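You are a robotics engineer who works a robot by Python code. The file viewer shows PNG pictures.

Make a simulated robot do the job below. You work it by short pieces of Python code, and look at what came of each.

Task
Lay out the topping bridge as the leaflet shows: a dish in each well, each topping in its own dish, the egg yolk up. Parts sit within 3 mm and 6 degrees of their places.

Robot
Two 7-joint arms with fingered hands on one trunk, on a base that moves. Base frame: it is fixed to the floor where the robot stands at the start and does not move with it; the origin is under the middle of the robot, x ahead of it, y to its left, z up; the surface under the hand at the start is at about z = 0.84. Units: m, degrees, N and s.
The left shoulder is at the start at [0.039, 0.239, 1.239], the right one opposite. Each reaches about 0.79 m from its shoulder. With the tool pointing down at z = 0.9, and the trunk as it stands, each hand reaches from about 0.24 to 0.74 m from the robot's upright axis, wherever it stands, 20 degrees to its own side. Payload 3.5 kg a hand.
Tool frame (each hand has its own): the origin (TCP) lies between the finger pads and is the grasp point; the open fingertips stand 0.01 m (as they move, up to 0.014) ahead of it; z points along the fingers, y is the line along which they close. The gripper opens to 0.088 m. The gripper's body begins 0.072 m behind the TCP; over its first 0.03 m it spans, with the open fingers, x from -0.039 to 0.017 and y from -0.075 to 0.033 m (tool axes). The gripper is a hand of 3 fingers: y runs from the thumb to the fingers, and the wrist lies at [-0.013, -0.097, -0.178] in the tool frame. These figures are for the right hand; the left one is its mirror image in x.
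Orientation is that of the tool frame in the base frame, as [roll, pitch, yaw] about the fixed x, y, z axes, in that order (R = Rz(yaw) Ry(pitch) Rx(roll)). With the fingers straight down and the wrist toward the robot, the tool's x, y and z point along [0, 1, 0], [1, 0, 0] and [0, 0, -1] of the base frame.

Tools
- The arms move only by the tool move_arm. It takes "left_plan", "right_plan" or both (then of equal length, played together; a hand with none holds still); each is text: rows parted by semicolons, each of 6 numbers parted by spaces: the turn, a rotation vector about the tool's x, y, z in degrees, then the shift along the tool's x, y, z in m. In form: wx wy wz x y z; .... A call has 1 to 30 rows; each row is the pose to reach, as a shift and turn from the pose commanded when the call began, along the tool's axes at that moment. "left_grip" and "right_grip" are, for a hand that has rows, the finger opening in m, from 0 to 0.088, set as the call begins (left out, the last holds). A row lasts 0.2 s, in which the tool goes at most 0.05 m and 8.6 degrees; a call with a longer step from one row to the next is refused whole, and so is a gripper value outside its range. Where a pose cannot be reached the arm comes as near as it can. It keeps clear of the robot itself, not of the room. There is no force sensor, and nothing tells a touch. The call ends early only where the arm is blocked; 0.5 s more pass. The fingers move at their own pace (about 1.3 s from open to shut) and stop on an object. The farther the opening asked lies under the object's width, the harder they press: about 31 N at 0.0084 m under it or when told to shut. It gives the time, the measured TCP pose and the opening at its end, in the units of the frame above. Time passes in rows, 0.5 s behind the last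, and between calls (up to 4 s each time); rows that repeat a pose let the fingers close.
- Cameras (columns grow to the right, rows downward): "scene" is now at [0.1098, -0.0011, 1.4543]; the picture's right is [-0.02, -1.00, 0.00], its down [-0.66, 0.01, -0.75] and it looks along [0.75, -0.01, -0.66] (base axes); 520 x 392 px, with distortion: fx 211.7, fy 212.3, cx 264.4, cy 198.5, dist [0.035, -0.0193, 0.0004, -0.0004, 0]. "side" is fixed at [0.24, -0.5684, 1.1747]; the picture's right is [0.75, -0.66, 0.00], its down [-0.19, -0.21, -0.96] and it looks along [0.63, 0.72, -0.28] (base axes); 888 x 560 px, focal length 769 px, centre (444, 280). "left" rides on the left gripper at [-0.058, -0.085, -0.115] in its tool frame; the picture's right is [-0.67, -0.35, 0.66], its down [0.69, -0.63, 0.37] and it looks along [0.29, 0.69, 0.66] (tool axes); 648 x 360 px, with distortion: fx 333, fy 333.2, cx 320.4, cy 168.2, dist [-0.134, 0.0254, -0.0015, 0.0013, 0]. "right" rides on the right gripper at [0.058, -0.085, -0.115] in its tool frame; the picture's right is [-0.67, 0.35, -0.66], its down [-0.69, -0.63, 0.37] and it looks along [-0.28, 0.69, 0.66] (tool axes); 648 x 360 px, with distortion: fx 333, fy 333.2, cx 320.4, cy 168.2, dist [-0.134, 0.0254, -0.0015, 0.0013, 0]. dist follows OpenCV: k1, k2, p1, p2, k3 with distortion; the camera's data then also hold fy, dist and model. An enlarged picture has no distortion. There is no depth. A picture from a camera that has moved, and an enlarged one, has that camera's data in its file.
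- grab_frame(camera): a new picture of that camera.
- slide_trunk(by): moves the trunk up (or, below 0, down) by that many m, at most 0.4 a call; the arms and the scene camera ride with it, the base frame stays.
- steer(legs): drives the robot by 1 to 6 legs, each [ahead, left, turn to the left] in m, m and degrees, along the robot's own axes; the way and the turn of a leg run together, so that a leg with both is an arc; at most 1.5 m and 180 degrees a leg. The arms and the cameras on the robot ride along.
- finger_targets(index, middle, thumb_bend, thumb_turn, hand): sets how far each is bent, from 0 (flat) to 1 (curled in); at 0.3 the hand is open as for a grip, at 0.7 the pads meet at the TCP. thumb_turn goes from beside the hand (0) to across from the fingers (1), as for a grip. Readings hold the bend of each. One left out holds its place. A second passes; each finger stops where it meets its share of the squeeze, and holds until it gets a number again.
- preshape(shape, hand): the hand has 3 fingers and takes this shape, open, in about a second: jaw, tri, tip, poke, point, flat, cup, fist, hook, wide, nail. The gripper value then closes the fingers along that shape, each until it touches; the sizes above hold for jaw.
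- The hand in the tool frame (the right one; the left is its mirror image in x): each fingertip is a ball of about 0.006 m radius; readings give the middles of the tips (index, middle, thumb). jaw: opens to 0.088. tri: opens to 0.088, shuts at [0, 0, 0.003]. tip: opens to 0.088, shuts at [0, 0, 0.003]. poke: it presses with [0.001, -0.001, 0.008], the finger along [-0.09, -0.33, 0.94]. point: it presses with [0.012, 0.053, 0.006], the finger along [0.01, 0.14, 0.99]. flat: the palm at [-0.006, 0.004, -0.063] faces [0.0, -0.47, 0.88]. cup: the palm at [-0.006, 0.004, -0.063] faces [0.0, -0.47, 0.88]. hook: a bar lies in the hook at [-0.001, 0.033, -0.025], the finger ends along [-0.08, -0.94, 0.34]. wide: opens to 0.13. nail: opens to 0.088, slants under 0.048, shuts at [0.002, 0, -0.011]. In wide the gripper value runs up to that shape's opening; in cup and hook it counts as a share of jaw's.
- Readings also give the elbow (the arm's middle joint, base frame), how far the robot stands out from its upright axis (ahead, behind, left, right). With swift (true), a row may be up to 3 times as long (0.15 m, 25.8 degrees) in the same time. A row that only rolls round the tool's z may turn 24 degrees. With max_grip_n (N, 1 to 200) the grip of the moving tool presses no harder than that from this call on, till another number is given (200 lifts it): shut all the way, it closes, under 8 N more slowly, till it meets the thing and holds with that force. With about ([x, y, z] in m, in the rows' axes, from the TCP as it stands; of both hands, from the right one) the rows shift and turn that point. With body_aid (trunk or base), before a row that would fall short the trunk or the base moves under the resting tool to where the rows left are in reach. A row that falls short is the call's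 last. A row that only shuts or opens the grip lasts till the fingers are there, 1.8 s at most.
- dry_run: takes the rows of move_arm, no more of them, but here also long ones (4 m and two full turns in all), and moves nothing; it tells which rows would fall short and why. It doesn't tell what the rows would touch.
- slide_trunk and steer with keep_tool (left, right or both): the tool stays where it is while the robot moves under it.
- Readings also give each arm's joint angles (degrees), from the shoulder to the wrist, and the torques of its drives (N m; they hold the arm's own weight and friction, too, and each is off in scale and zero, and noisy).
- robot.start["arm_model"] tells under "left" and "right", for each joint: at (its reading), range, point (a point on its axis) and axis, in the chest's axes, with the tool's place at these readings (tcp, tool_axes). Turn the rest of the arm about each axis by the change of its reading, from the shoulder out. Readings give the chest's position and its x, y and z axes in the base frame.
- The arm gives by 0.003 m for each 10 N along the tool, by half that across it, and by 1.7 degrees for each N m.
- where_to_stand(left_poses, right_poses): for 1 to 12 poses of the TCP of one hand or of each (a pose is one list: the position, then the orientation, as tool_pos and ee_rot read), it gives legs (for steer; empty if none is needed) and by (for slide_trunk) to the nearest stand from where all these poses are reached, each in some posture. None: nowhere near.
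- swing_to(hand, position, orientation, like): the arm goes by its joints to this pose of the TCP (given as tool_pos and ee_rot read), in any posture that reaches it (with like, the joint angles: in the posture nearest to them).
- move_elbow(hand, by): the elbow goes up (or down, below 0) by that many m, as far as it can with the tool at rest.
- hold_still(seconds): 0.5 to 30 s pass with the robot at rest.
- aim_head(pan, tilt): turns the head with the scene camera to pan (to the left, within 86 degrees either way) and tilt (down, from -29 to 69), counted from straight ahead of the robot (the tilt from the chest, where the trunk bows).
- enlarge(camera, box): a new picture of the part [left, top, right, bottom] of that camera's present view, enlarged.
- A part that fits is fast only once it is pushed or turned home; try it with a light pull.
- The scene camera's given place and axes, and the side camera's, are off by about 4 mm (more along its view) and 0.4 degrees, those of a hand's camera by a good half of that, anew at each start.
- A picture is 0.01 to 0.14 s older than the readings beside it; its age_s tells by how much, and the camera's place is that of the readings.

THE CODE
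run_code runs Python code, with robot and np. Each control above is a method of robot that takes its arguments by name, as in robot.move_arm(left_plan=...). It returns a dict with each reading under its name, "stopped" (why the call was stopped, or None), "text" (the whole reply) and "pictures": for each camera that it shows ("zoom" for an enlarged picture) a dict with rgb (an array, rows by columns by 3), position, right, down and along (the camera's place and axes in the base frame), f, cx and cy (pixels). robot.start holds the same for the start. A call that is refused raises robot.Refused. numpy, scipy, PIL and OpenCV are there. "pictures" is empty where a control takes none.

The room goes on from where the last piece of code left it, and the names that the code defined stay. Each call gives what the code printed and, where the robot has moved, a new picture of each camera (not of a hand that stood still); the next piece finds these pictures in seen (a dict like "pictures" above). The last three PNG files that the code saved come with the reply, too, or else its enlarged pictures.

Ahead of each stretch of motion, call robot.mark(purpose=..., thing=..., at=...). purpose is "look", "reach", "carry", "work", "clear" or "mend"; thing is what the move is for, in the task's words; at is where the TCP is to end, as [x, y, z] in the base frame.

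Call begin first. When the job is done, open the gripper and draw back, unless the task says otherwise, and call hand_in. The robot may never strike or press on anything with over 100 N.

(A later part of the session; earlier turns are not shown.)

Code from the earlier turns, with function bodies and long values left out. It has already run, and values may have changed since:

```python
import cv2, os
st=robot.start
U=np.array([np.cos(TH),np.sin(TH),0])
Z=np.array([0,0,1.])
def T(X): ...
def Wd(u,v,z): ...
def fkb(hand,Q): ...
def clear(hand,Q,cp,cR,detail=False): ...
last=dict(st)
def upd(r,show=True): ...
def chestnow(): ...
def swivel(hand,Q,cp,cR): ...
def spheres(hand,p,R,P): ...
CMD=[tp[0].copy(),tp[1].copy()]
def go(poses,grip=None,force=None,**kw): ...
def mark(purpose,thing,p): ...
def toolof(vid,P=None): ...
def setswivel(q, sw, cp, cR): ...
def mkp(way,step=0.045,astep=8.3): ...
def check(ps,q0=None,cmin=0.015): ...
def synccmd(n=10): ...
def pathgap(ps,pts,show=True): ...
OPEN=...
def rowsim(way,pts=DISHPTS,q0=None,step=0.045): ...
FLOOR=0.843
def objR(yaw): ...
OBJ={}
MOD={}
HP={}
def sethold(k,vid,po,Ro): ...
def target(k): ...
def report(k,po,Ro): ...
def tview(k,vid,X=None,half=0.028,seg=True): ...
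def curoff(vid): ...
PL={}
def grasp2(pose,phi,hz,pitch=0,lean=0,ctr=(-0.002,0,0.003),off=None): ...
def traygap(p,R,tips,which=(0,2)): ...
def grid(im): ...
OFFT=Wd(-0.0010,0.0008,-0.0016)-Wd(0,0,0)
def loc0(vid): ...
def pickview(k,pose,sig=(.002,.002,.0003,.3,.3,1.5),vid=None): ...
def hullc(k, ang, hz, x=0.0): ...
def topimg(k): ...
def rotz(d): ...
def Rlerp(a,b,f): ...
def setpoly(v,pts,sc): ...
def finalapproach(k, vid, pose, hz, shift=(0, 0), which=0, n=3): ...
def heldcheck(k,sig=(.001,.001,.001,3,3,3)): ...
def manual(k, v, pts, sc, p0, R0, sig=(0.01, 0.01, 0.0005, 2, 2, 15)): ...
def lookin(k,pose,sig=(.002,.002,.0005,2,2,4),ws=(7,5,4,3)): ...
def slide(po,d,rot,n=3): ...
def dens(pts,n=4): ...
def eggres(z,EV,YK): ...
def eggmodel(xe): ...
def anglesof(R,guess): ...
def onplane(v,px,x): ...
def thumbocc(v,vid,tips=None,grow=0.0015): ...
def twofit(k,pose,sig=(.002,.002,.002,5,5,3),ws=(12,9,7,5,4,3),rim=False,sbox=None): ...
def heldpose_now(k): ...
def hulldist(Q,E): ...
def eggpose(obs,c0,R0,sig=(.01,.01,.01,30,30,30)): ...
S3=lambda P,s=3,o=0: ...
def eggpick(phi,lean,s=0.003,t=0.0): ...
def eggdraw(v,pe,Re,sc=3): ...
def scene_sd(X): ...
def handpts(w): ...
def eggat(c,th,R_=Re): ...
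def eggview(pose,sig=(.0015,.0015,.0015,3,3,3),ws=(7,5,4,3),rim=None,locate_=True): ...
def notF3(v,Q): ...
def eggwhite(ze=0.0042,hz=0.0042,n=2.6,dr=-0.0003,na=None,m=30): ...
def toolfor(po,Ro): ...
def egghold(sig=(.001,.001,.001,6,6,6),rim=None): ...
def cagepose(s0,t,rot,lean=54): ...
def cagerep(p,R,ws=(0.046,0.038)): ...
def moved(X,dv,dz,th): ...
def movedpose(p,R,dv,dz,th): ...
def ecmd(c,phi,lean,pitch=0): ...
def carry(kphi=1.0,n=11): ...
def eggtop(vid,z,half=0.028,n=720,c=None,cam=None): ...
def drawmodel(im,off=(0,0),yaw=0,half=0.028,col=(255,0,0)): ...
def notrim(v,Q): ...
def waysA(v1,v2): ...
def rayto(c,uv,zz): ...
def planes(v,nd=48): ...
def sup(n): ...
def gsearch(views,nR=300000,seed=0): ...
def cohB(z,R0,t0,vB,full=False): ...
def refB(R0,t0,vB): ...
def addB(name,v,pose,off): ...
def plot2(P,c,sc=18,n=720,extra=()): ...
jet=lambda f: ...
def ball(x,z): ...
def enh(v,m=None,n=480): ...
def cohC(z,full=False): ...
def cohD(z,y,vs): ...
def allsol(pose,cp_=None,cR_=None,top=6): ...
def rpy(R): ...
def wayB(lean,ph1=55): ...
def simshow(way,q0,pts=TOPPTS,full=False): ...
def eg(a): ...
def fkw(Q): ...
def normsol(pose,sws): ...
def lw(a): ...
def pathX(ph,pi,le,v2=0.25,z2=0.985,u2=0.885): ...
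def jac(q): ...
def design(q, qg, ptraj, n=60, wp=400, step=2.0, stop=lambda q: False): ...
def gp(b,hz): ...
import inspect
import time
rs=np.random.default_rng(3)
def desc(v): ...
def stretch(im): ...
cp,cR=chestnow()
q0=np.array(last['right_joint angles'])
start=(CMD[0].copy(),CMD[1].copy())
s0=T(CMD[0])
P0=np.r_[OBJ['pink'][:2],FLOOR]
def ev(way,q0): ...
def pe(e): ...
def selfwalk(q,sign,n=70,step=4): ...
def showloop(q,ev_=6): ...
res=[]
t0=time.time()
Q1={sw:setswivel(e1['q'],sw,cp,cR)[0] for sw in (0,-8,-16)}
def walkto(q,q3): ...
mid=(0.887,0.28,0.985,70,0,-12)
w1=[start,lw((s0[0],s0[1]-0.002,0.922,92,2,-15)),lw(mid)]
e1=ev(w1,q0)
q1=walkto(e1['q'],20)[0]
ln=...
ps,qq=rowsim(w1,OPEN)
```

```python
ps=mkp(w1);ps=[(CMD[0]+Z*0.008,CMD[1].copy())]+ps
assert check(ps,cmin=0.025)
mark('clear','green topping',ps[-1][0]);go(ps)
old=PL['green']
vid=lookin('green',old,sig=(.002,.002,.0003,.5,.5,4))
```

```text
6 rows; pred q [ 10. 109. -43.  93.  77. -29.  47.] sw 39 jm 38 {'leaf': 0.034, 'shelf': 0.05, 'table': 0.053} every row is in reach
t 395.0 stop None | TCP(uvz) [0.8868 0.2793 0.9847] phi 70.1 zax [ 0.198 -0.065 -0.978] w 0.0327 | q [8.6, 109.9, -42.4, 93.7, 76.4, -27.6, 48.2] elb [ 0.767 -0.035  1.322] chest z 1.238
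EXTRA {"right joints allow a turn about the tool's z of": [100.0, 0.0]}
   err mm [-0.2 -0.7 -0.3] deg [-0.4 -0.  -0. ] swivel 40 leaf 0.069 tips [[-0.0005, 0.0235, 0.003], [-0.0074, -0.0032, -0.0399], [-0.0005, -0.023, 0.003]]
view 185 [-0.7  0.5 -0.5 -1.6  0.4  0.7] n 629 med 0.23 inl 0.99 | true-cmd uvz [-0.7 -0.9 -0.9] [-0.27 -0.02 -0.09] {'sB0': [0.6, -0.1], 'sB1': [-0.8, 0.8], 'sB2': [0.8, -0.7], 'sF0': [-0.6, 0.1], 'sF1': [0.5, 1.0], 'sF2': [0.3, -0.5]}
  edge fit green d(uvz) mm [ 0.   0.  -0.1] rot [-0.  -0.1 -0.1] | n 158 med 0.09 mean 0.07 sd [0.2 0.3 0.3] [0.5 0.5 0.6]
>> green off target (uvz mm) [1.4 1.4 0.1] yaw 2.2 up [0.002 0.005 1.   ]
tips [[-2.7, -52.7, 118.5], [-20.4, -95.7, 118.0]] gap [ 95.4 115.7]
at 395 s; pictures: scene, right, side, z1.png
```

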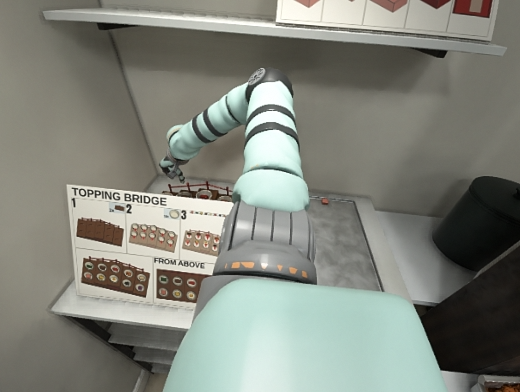

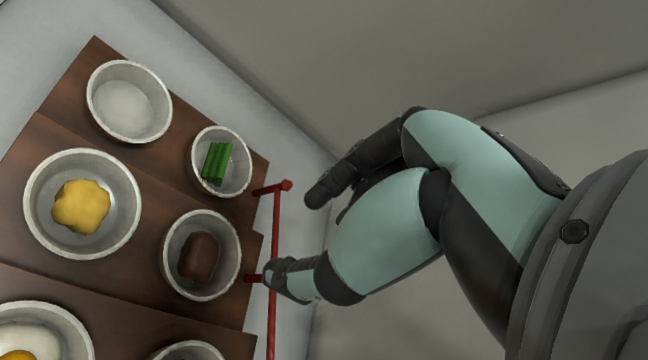

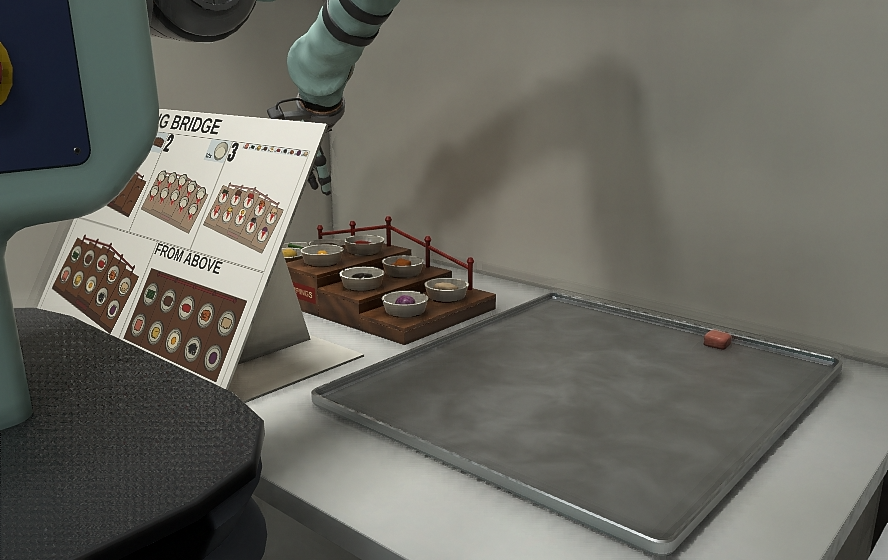

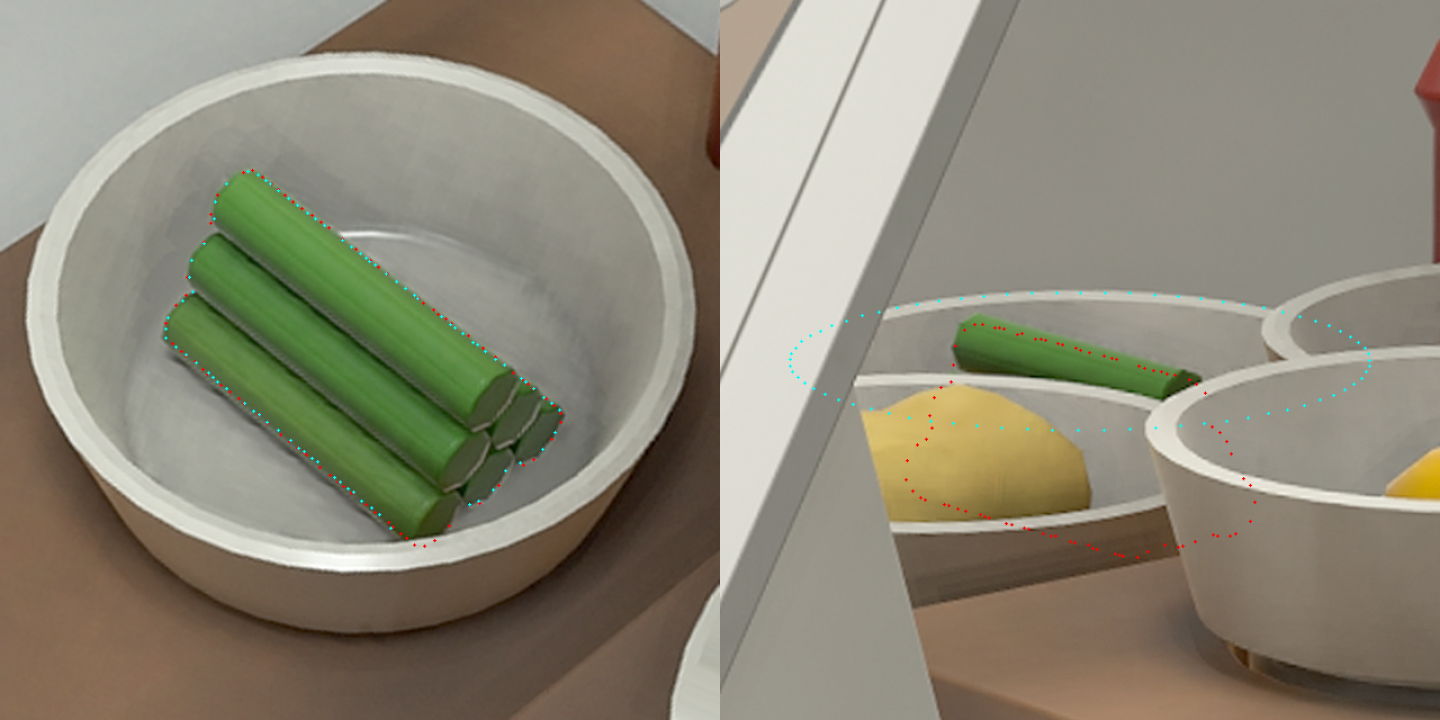

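```python
cp,cR=chestnow();q0=np.array(last['right_joint angles'])
q1,zz,lf,sh=walkto(q0,20);print(q1.round(0),zz[-1]-zz[0],lf,sh,(zz-zz[0]).round(3))
mark('reach','pink topping',P0+Z*0.02)
r=upd(robot.move_elbow(hand='right',by=float(zz[-1]-zz[0])));print({a:b for a,b in r.items() if a not in st and a not in('text','pictures')})
cp,cR=chestnow();q0=np.array(last['right_joint angles']);print('sw',swivel('right',q0[None],cp,cR),clear('right',q0[None],cp,cR,True)['leaf'])
synccmd()
```

```text
[-13.  71.  20.  92.  73. -71.  32.] -0.1729595028488411 0.049912003527288064 0.04739861622467841 [ 0.    -0.    -0.    -0.001 -0.001 -0.001 -0.001 -0.001 -0.002 -0.002 -0.002 -0.002 -0.003 -0.003 -0.004 -0.004 -0.005 -0.005 -0.006 -0.007 -0.008 -0.009 -0.01  -0.012 -0.014 -0.016 -0.019 -0.023
 -0.026 -0.03  -0.035 -0.039 -0.044 -0.049 -0.054 -0.059 -0.064 -0.069 -0.074 -0.08  -0.085 -0.09  -0.096 -0.101 -0.107 -0.112 -0.118 -0.123 -0.129 -0.134 -0.14  -0.145 -0.151 -0.156 -0.162 -0.167
 -0.173]
t 396.8 stop None | TCP(uvz) [0.888  0.279  0.9868] phi 70.2 zax [ 0.196 -0.07  -0.978] w 0.0327 | q [-12.6, 71.9, 20.0, 92.1, 73.7, -71.4, 32.2] elb [ 0.768 -0.082  1.15 ] chest z 1.2355
{}
sw [-14.92567954] [0.04767433]
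sync: dpos [ 0.3 -0.4 -0.2] drot [-0.05 -0.02 -0.03] rms 0.00045
at 397 s; pictures: scene, side
```

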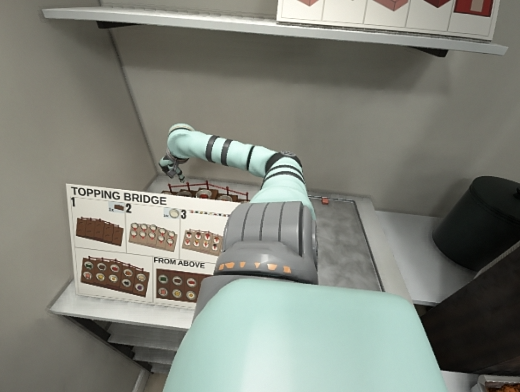

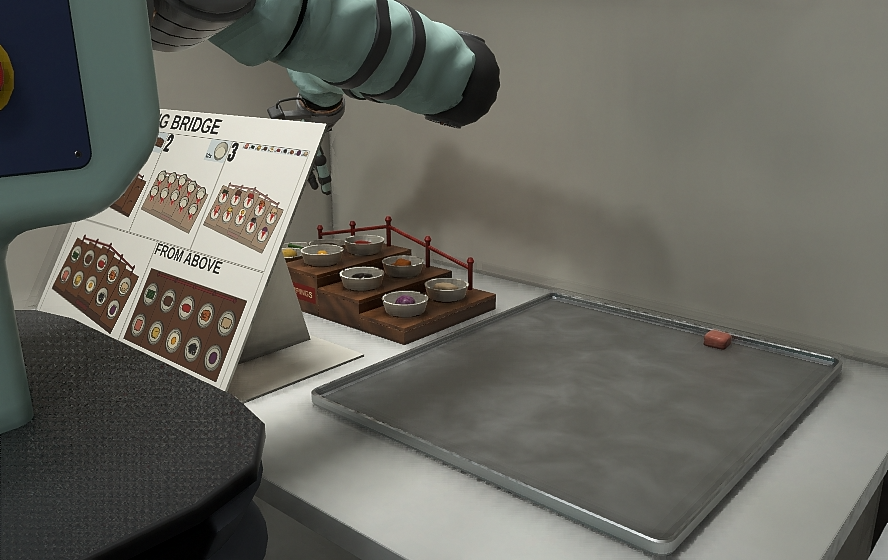

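```python
k='pink';pose=(np.r_[OBJ[k][:2],FLOOR],objR(OBJ[k][2]));print(OFFT)
pg,Rg=grasp2(pose,2,0.034,lean=-8,ctr=(-0.0005,0,0.003))
way=[(CMD[0].copy(),CMD[1].copy()),lw((0.905,0.14,0.985,40,-6,-12)),lw((0.972,-0.07,0.94,15,-7,-4)),lw((1.0,-0.25,0.90,3,-1,-7)),(pg,Rg)]
ps,qq=rowsim(way,OPEN);print(pe(ev(way,q0)));print(T(pg),(pathgap(ps,OPEN,False)*1e3).round(0))
print(check(ps,cmin=0.004))
```

```text
[-0.00110161  0.00065304 -0.0016    ]
15 rows q [-53.  34.  61.  70.  64. -54.  29.] sw -15 leaf [56, 68, 72, 80, 93, 105, 121, 142, 159, 164, 168, 171, 173, 172, 170] {'back': 0.001} gap 0.030
[-53.  34.  61.  70.  64. -54.  29.] sw -15 leaf 56 shelf 158 jm 11 q6 54 step 9 err 0.1 n 15
[ 1.01089661 -0.28277125  0.88150122] [56. 57. 74. 30. 43. 86. 98. 94. 83. 75. 68. 60. 50. 37. 27.]
15 rows; pred q [-53.  34.  61.  70.  64. -54.  29.] sw -15 jm 11 {'leaf': 0.056, 'back': 0.001, 'table': 0.036} every row is in reach
False
at 397 s; pictures: scene, side
```

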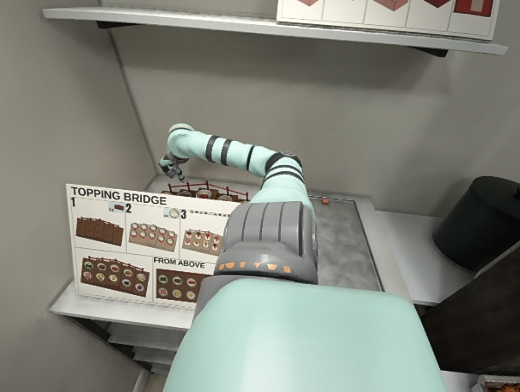

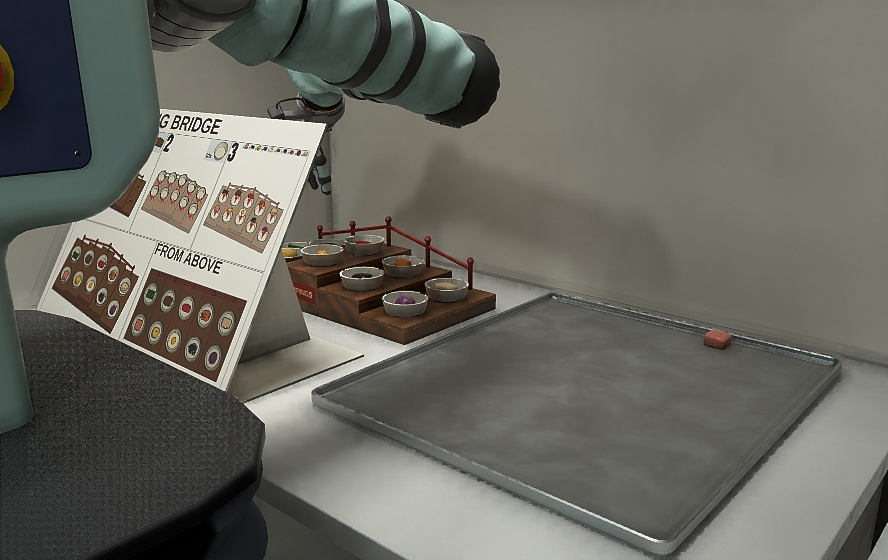

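```python
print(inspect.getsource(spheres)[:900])
pg2=pg-U*0.003
way=[(CMD[0].copy(),CMD[1].copy()),lw((0.905,0.14,0.985,40,-6,-12)),lw((0.972,-0.07,0.94,15,-7,-4)),lw((0.998,-0.25,0.90,3,-1,-7)),(pg2,Rg)]
ps=mkp(way);assert check(ps,cmin=0.002)
mark('reach','pink topping',pg2);go(ps)
vid,pose2=pickview(k,pose);print(T(pose2[0]),report(k,*pose2))
```

```text
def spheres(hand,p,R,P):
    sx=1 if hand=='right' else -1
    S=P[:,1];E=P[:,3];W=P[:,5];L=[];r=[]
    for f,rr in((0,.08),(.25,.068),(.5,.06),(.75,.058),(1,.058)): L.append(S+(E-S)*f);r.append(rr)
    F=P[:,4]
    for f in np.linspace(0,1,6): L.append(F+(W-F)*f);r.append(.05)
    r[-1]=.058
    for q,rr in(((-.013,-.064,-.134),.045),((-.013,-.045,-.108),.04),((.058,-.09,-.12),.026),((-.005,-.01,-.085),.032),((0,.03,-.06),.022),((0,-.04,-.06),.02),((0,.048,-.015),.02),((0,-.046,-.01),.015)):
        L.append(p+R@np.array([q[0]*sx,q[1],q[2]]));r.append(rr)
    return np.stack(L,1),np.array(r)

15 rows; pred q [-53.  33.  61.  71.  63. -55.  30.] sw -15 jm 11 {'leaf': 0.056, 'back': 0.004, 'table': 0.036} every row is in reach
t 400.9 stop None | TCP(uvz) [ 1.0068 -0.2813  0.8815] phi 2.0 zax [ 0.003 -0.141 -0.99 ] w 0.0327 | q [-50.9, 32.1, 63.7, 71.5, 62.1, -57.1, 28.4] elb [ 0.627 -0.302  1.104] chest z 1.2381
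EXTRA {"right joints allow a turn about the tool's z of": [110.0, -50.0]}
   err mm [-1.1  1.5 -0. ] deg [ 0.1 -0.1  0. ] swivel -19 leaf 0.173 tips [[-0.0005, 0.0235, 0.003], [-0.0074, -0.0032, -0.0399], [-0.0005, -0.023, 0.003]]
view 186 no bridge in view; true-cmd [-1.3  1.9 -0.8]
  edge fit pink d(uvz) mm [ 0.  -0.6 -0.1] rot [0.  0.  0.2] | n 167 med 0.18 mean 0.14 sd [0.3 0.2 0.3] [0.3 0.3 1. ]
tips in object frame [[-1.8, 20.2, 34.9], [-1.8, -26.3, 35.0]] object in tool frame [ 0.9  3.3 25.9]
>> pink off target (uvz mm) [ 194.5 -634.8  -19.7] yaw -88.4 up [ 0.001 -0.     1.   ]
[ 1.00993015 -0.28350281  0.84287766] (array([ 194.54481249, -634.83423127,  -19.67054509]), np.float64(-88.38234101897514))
at 401 s; pictures: scene, right, side, z1.png
```

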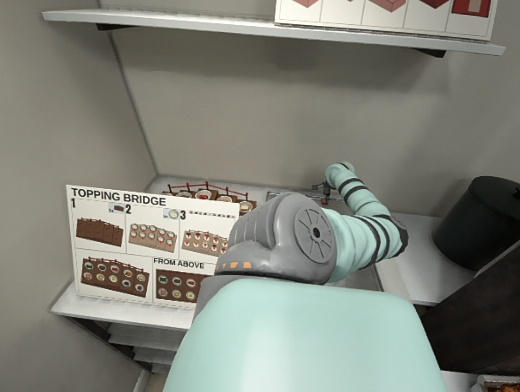

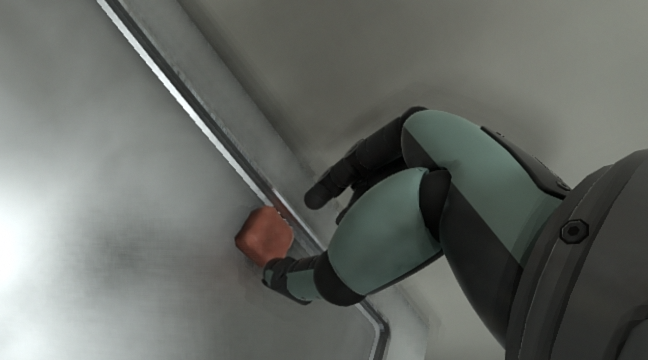

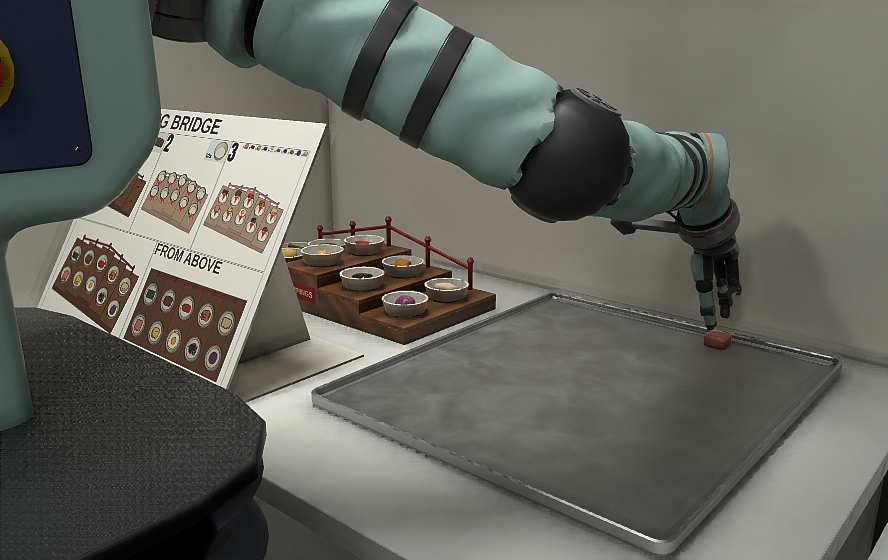

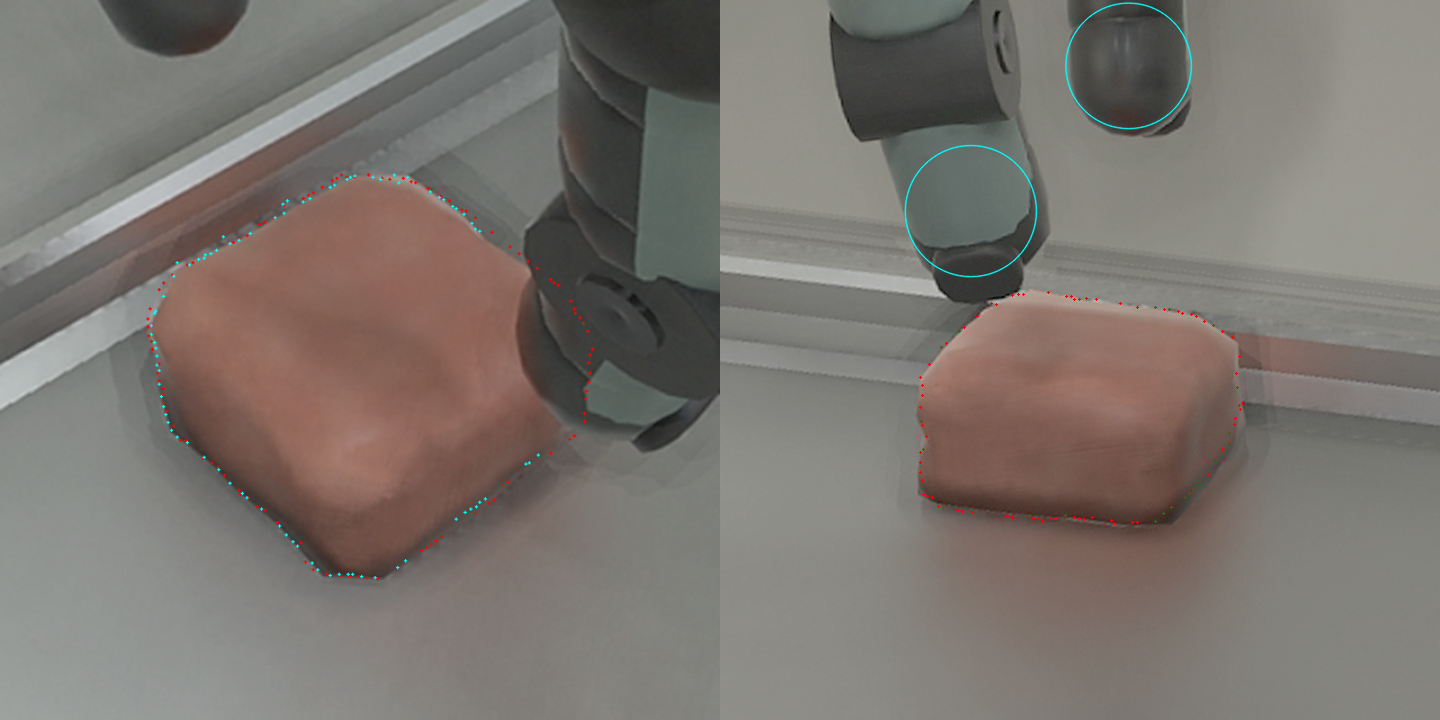

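```python
X0=Wd(1.025,-0.262,0.85);v=tview(k,vid,X0,half=0.03,seg=False)
im=cv2.resize(v['rgb'],None,fx=3,fy=3,interpolation=cv2.INTER_CUBIC)
def pj(v,X):
    d=X-v['position'];return np.c_[v['cx']+v['f']*(d@v['right'])/(d@v['along']),v['cy']+v['f']*(d@v['down'])/(d@v['along'])]
for (u_,z_),c in (((1.0275,0.843),(255,0,0)),((1.0295,0.8535),(0,255,0)),((1.033,0.8535),(0,128,255))):
    for q in pj(v,np.array([Wd(u_,vv,z_) for vv in np.arange(-0.31,-0.22,0.002)])): cv2.circle(im,(int(q[0]*3+1),int(q[1]*3+1)),1,c,-1)
from PIL import Image
Image.fromarray(im).save('z1.png')
M=MOD[k]
for z_ in (0.002,0.005,0.008,0.010,0.012,0.013,0.014,0.015):
    s_=M[(abs(M[:,2]-z_)<0.0003)&(abs(M[:,0])<0.003)];print(z_,(s_[:,1].min()*1e3).round(1),(s_[:,1].max()*1e3).round(1))
```

```text
0.002 -13.0 13.0
0.005 -13.0 13.0
0.008 -13.0 13.0
0.01 -13.0 13.0
0.012 -13.0 13.0
0.013 -13.0 13.0
0.014 -13.0 11.5
0.015 -13.0 8.5
at 401 s; pictures: z1.png
```

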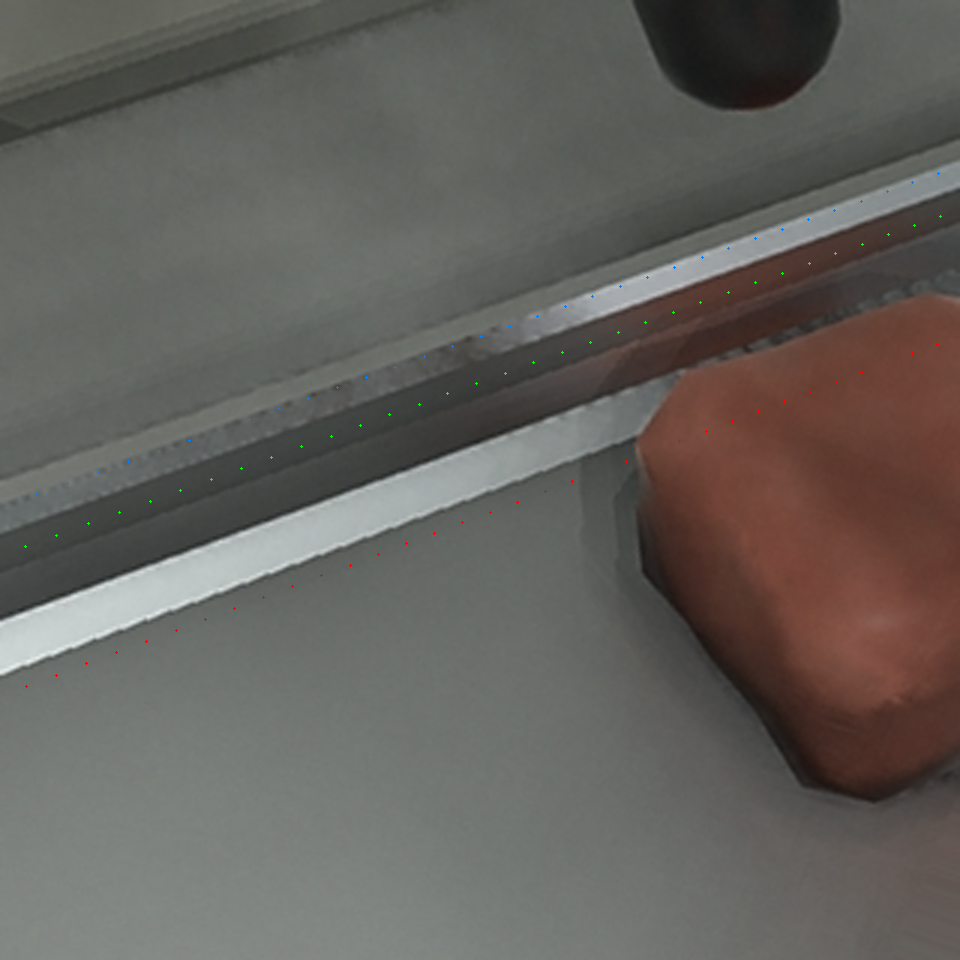

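```python
pose=pose2;p,R=toolof(vid);tips=np.array(last['right_fingertips']);Xi=p+R@tips[0];p0=CMD[0].copy();off=curoff(vid)
ps=[]
for b_,h_ in ((17.8,27),(17.6,20.8),(15.2,18.9),(10.5,18.6),(5.5,18.5),(2.0,18.5)):
    X=pose[0]+pose[1]@np.array([0,b_*1e-3,h_*1e-3]);ps.append((p0+X-Xi,CMD[1].copy()))
    print(T(X).round(4),traygap(ps[-1][0]+off,R,tips[[0,2]]))
assert check(ps,cmin=0.002)
mark('work','pink topping',ps[-1][0]);go(ps)
vid,pose2=pickview(k,(pose[0]-pose[1][:,1]*0.012,pose[1]),sig=(.003,.003,.0003,1,1,5));print(T(pose2[0]),report(k,*pose2))
```

```text
[ 1.0277 -0.2829  0.8699] (array([ 8.1, 45.1]), array([18.6, 18.8]))
[ 1.0275 -0.2829  0.8637] (array([ 1.9, 43.6]), array([12.4, 12.6]))
[ 1.0251 -0.283   0.8618] (array([ 0. , 45.5]), array([10.5, 10.7]))
[ 1.0204 -0.2832  0.8615] (array([ 3.9, 50.1]), array([10.2, 10.4]))
[ 1.0154 -0.2833  0.8614] (array([ 8.2, 55.1]), array([10.1, 10.4]))
[ 1.0119 -0.2834  0.8614] (array([11.3, 58.5]), array([10.1, 10.4]))
6 rows; pred q [-51.  29.  63.  74.  59. -56.  29.] sw -19 jm 15 {'back': 0.006, 'table': 0.02} every row is in reach
t 402.4 stop None | TCP(uvz) [ 0.9907 -0.2856  0.8649] phi 1.9 zax [ 0.003 -0.141 -0.99 ] w 0.0331 | q [-50.9, 28.6, 62.7, 74.1, 59.7, -55.4, 28.8] elb [ 0.611 -0.304  1.094] chest z 1.2381
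EXTRA {"right joints allow a turn about the tool's z of": [110.0, -60.0]}
   err mm [ 1.  -0.4 -0.3] deg [ 0.11 -0.1   0.1 ] swivel -18 leaf 0.176 tips [[-0.0005, 0.0235, 0.003], [-0.0074, -0.0032, -0.0399], [-0.0005, -0.023, 0.003]]
view 187 no bridge in view; true-cmd [-0.5  1.8 -1.3]
  edge fit pink d(uvz) mm [-1.2  0.5 -0.1] rot [ 0.2  0.1 -0.6] | n 173 med 0.15 mean 0.09 sd [0.3 0.2 0.3] [0.9 0.8 1.3]
tips in object frame [[0.4, 16.0, 18.2], [0.9, -30.5, 18.2]] object in tool frame [1.  7.5 9. ]
>> pink off target (uvz mm) [ 181.3 -634.8  -19.8] yaw -89.0 up [ 0.002 -0.003  1.   ]
[ 0.99668453 -0.28343153  0.84276857] (array([ 181.29918774, -634.76295156,  -19.77963579]), np.float64(-88.99895774766053))
at 402 s; pictures: scene, right, side, z1.png
```

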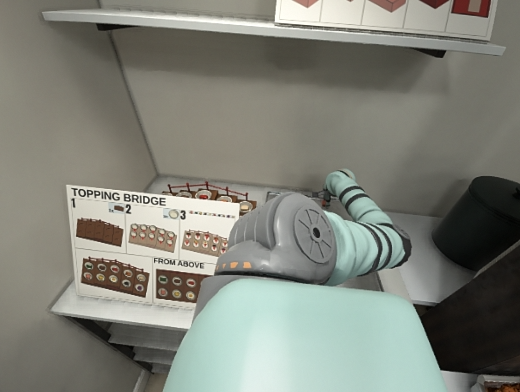

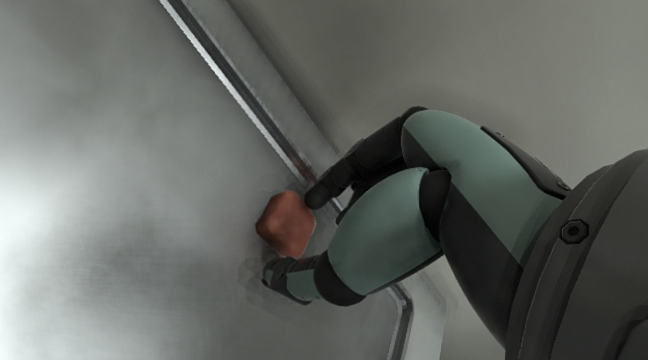

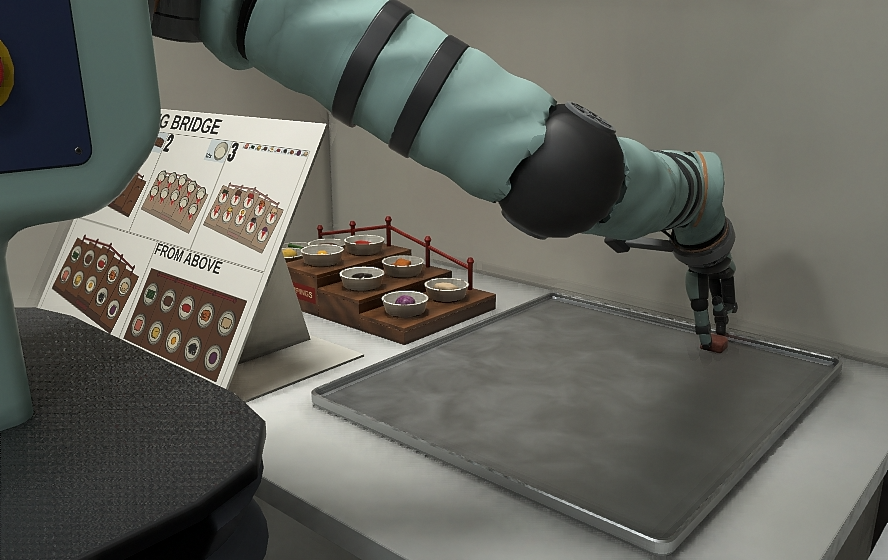

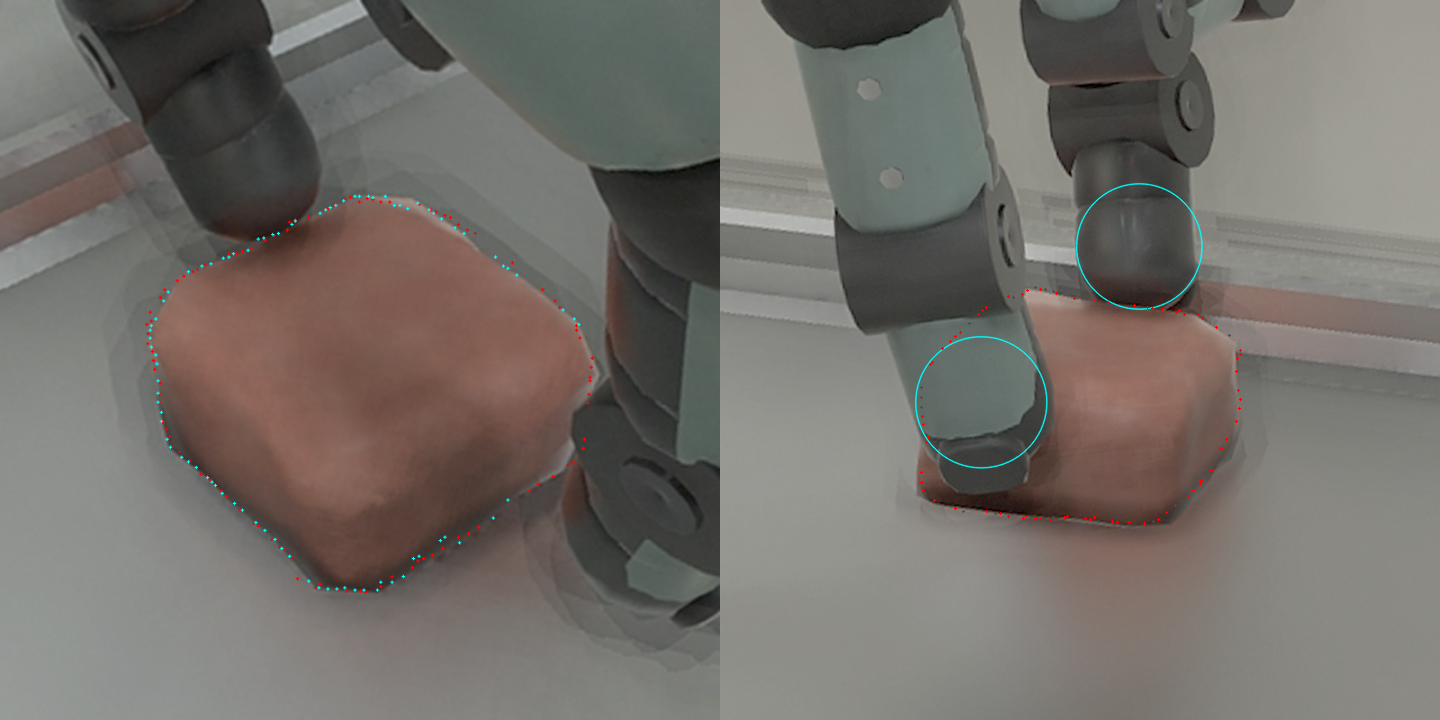

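```python
pose=pose2;p,R=toolof(vid);Xi=p+R@tips[0];p0=CMD[0].copy();off=curoff(vid);ps=[]
for b_,h_ in ((21.8,17.5),(22.8,13),(22.9,11.0)):
    X=pose[0]+pose[1]@np.array([-0.0003,b_*1e-3,h_*1e-3]);ps.append((p0+X-Xi,CMD[1].copy()))
    print(T(X).round(4),traygap(ps[-1][0]+off,R,tips[[0,2]]))
assert check(ps,cmin=0.002)
mark('reach','pink topping',ps[-1][0]);go(ps)
go([(CMD[0].copy(),CMD[1].copy())],grip=0,force=3)
vid,pose2=pickview(k,pose,sig=(.002,.002,.0003,1,1,4));print(T(pose2[0]),report(k,*pose2),last['right_width'])
```

```text
[ 1.0185 -0.2827  0.8602] (array([ 4.9, 51.9]), array([9. , 9.1]))
[ 1.0195 -0.2827  0.8557] (array([ 2. , 50.5]), array([4.5, 4.6]))
[ 1.0196 -0.2826  0.8537] (array([ 1.4, 50.3]), array([2.5, 2.6]))
3 rows; pred q [-49.  30.  62.  71.  59. -54.  28.] sw -19 jm 16 {'back': 0.016, 'table': 0.013} every row is in reach
t 403.3 stop None | TCP(uvz) [ 0.9974 -0.284   0.8581] phi 1.9 zax [ 0.003 -0.141 -0.99 ] w 0.0331 | q [-49.6, 29.7, 62.2, 71.4, 59.5, -54.1, 27.5] elb [ 0.62  -0.299  1.092] chest z 1.2381
EXTRA {"right joints allow a turn about the tool's z of": [110.0, -60.0]}
   err mm [0.8 0.4 0.2] deg [ 0.11 -0.1   0.1 ] swivel -19 leaf 0.173 tips [[-0.0005, 0.0235, 0.003], [-0.0074, -0.0032, -0.0399], [-0.0005, -0.023, 0.003]]
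t 404.6 stop None | TCP(uvz) [ 0.9975 -0.2838  0.8582] phi 1.9 zax [ 0.003 -0.139 -0.99 ] w 0.021 | q [-49.6, 29.7, 62.2, 71.4, 59.5, -54.1, 27.5] elb [ 0.62  -0.299  1.092] chest z 1.2381
EXTRA {"right joints allow a turn about the tool's z of": [110.0, -60.0]}
   err mm [0.9 0.5 0.3] deg [0.11 0.   0.1 ] swivel -19 leaf 0.173 tips [[0.0007, 0.0168, 0.0032], [-0.0066, -0.0034, -0.0429], [-0.0002, -0.0177, 0.003]]
view 188 no bridge in view; true-cmd [-1.7  1.3 -1.7]
  edge fit pink d(uvz) mm [-1.4 -1.1 -0. ] rot [0.3 0.1 1.5] | n 131 med 0.16 mean 0.03 sd [0.3 0.2 0.3] [0.9 0.8 1.4]
tips in object frame [[-1.6, 16.4, 10.3], [-1.2, -18.1, 10.5]] object in tool frame [-1.3  0.4  1.7]
>> pink off target (uvz mm) [ 179.9 -635.8  -19.8] yaw -87.5 up [ 0.004 -0.007  1.   ]
[ 0.99527601 -0.28450197  0.84274892] (array([ 179.89067177, -635.8333986 ,  -19.79928508]), np.float64(-87.51469303250232)) 0.021
at 405 s; pictures: scene, right, side, z1.png
```

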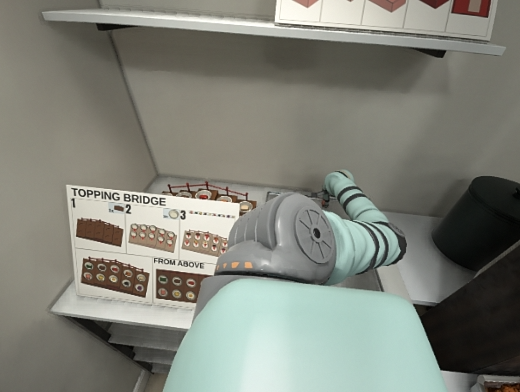

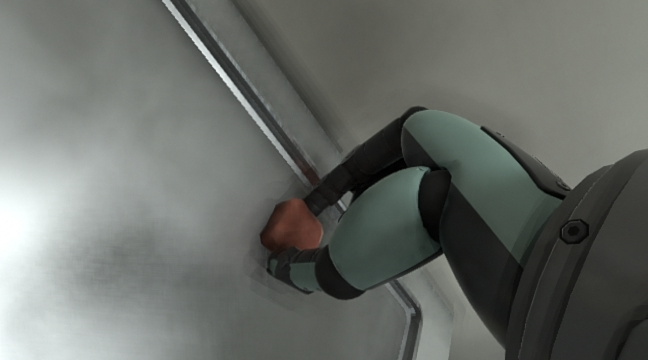

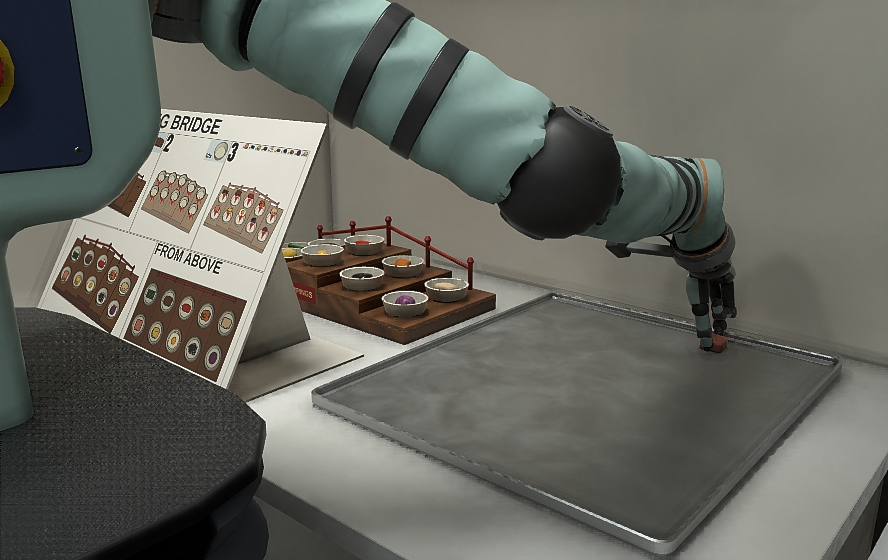

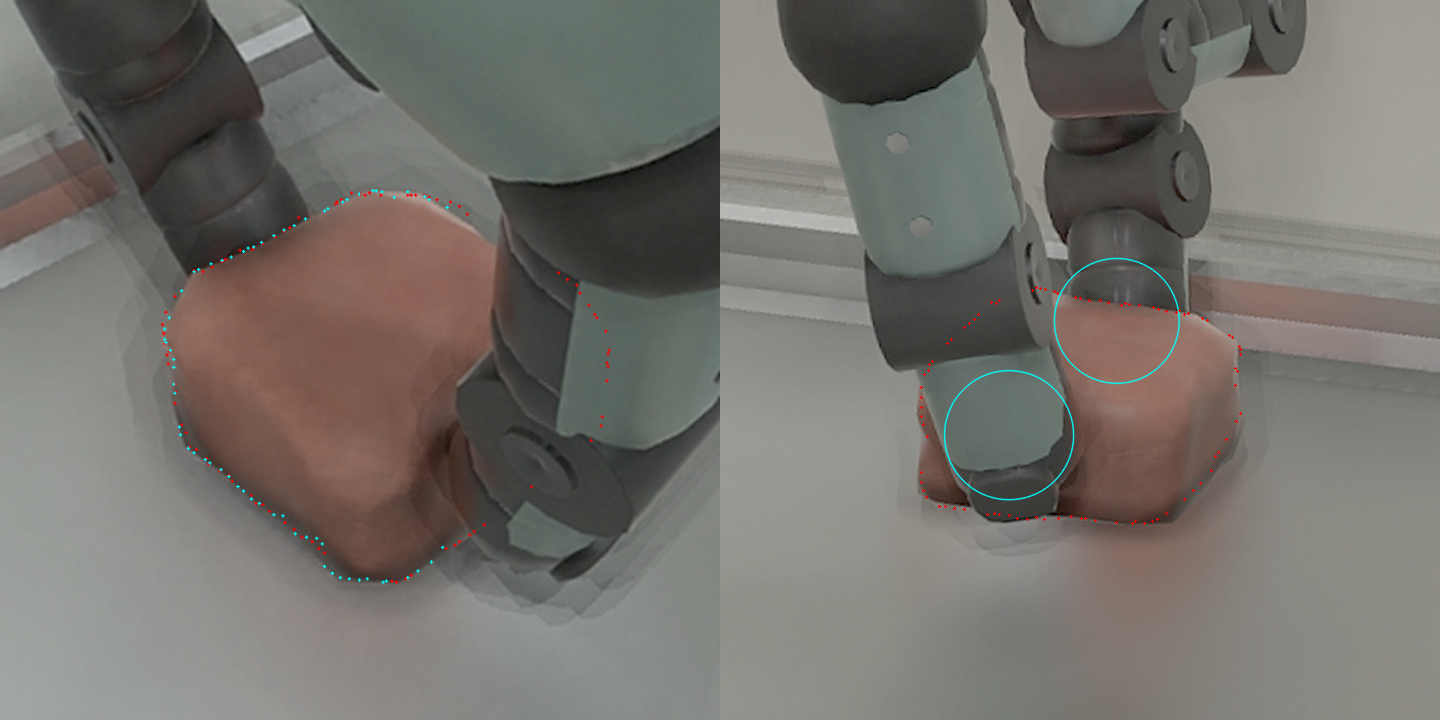

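```python
pose=pose2;sethold(k,vid,*pose);p0=CMD[0].copy()
ps=[(p0+Z*h-U*f,CMD[1].copy()) for h,f in ((0.004,0),(0.012,0.0005),(0.021,0.002),(0.027,0.004))]
mark('carry','pink topping',target('pink')+Z*0.024);go(ps)
vid,pose=heldcheck(k);old=HP[k];sethold(k,vid,*pose);print(last['right_width'])
```

```text
in hand: base centre [ 0.4  0.4 13.6] a-axis angle -89.2 up [-0.147  0.003 -0.989]
t 405.6 stop None | TCP(uvz) [ 0.9937 -0.2856  0.8854] phi 1.9 zax [ 0.003 -0.141 -0.99 ] w 0.0206 | q [-52.8, 29.7, 63.6, 75.8, 62.0, -57.9, 30.3] elb [ 0.616 -0.312  1.109] chest z 1.2381
EXTRA {"right joints allow a turn about the tool's z of": [110.0, -60.0]}
   err mm [ 1.1 -1.3  0.5] deg [ 0.11 -0.1   0.1 ] swivel -18 leaf 0.178 tips [[-0.0002, 0.0167, 0.0038], [-0.0063, -0.0036, -0.044], [-0.0002, -0.0177, 0.003]]
view 189 no bridge in view; true-cmd [ 1.7 -0.3  0. ]
  edge fit pink d(uvz) mm [-0.  -0.1 -0.1] rot [1.8 0.8 0.1] | n 135 med 0.14 mean 0.04 sd [0.6 0.3 0.7] [1.8 1.7 1.4]
tips in object frame [[-0.8, 16.3, 10.1], [-1.5, -18.1, 10.3]]
in hand: base centre [ 0.5  0.2 13.6] a-axis angle -89.1 up [-0.178  0.017 -0.984]
0.0206
at 406 s; pictures: scene, right, side, z1.png
```

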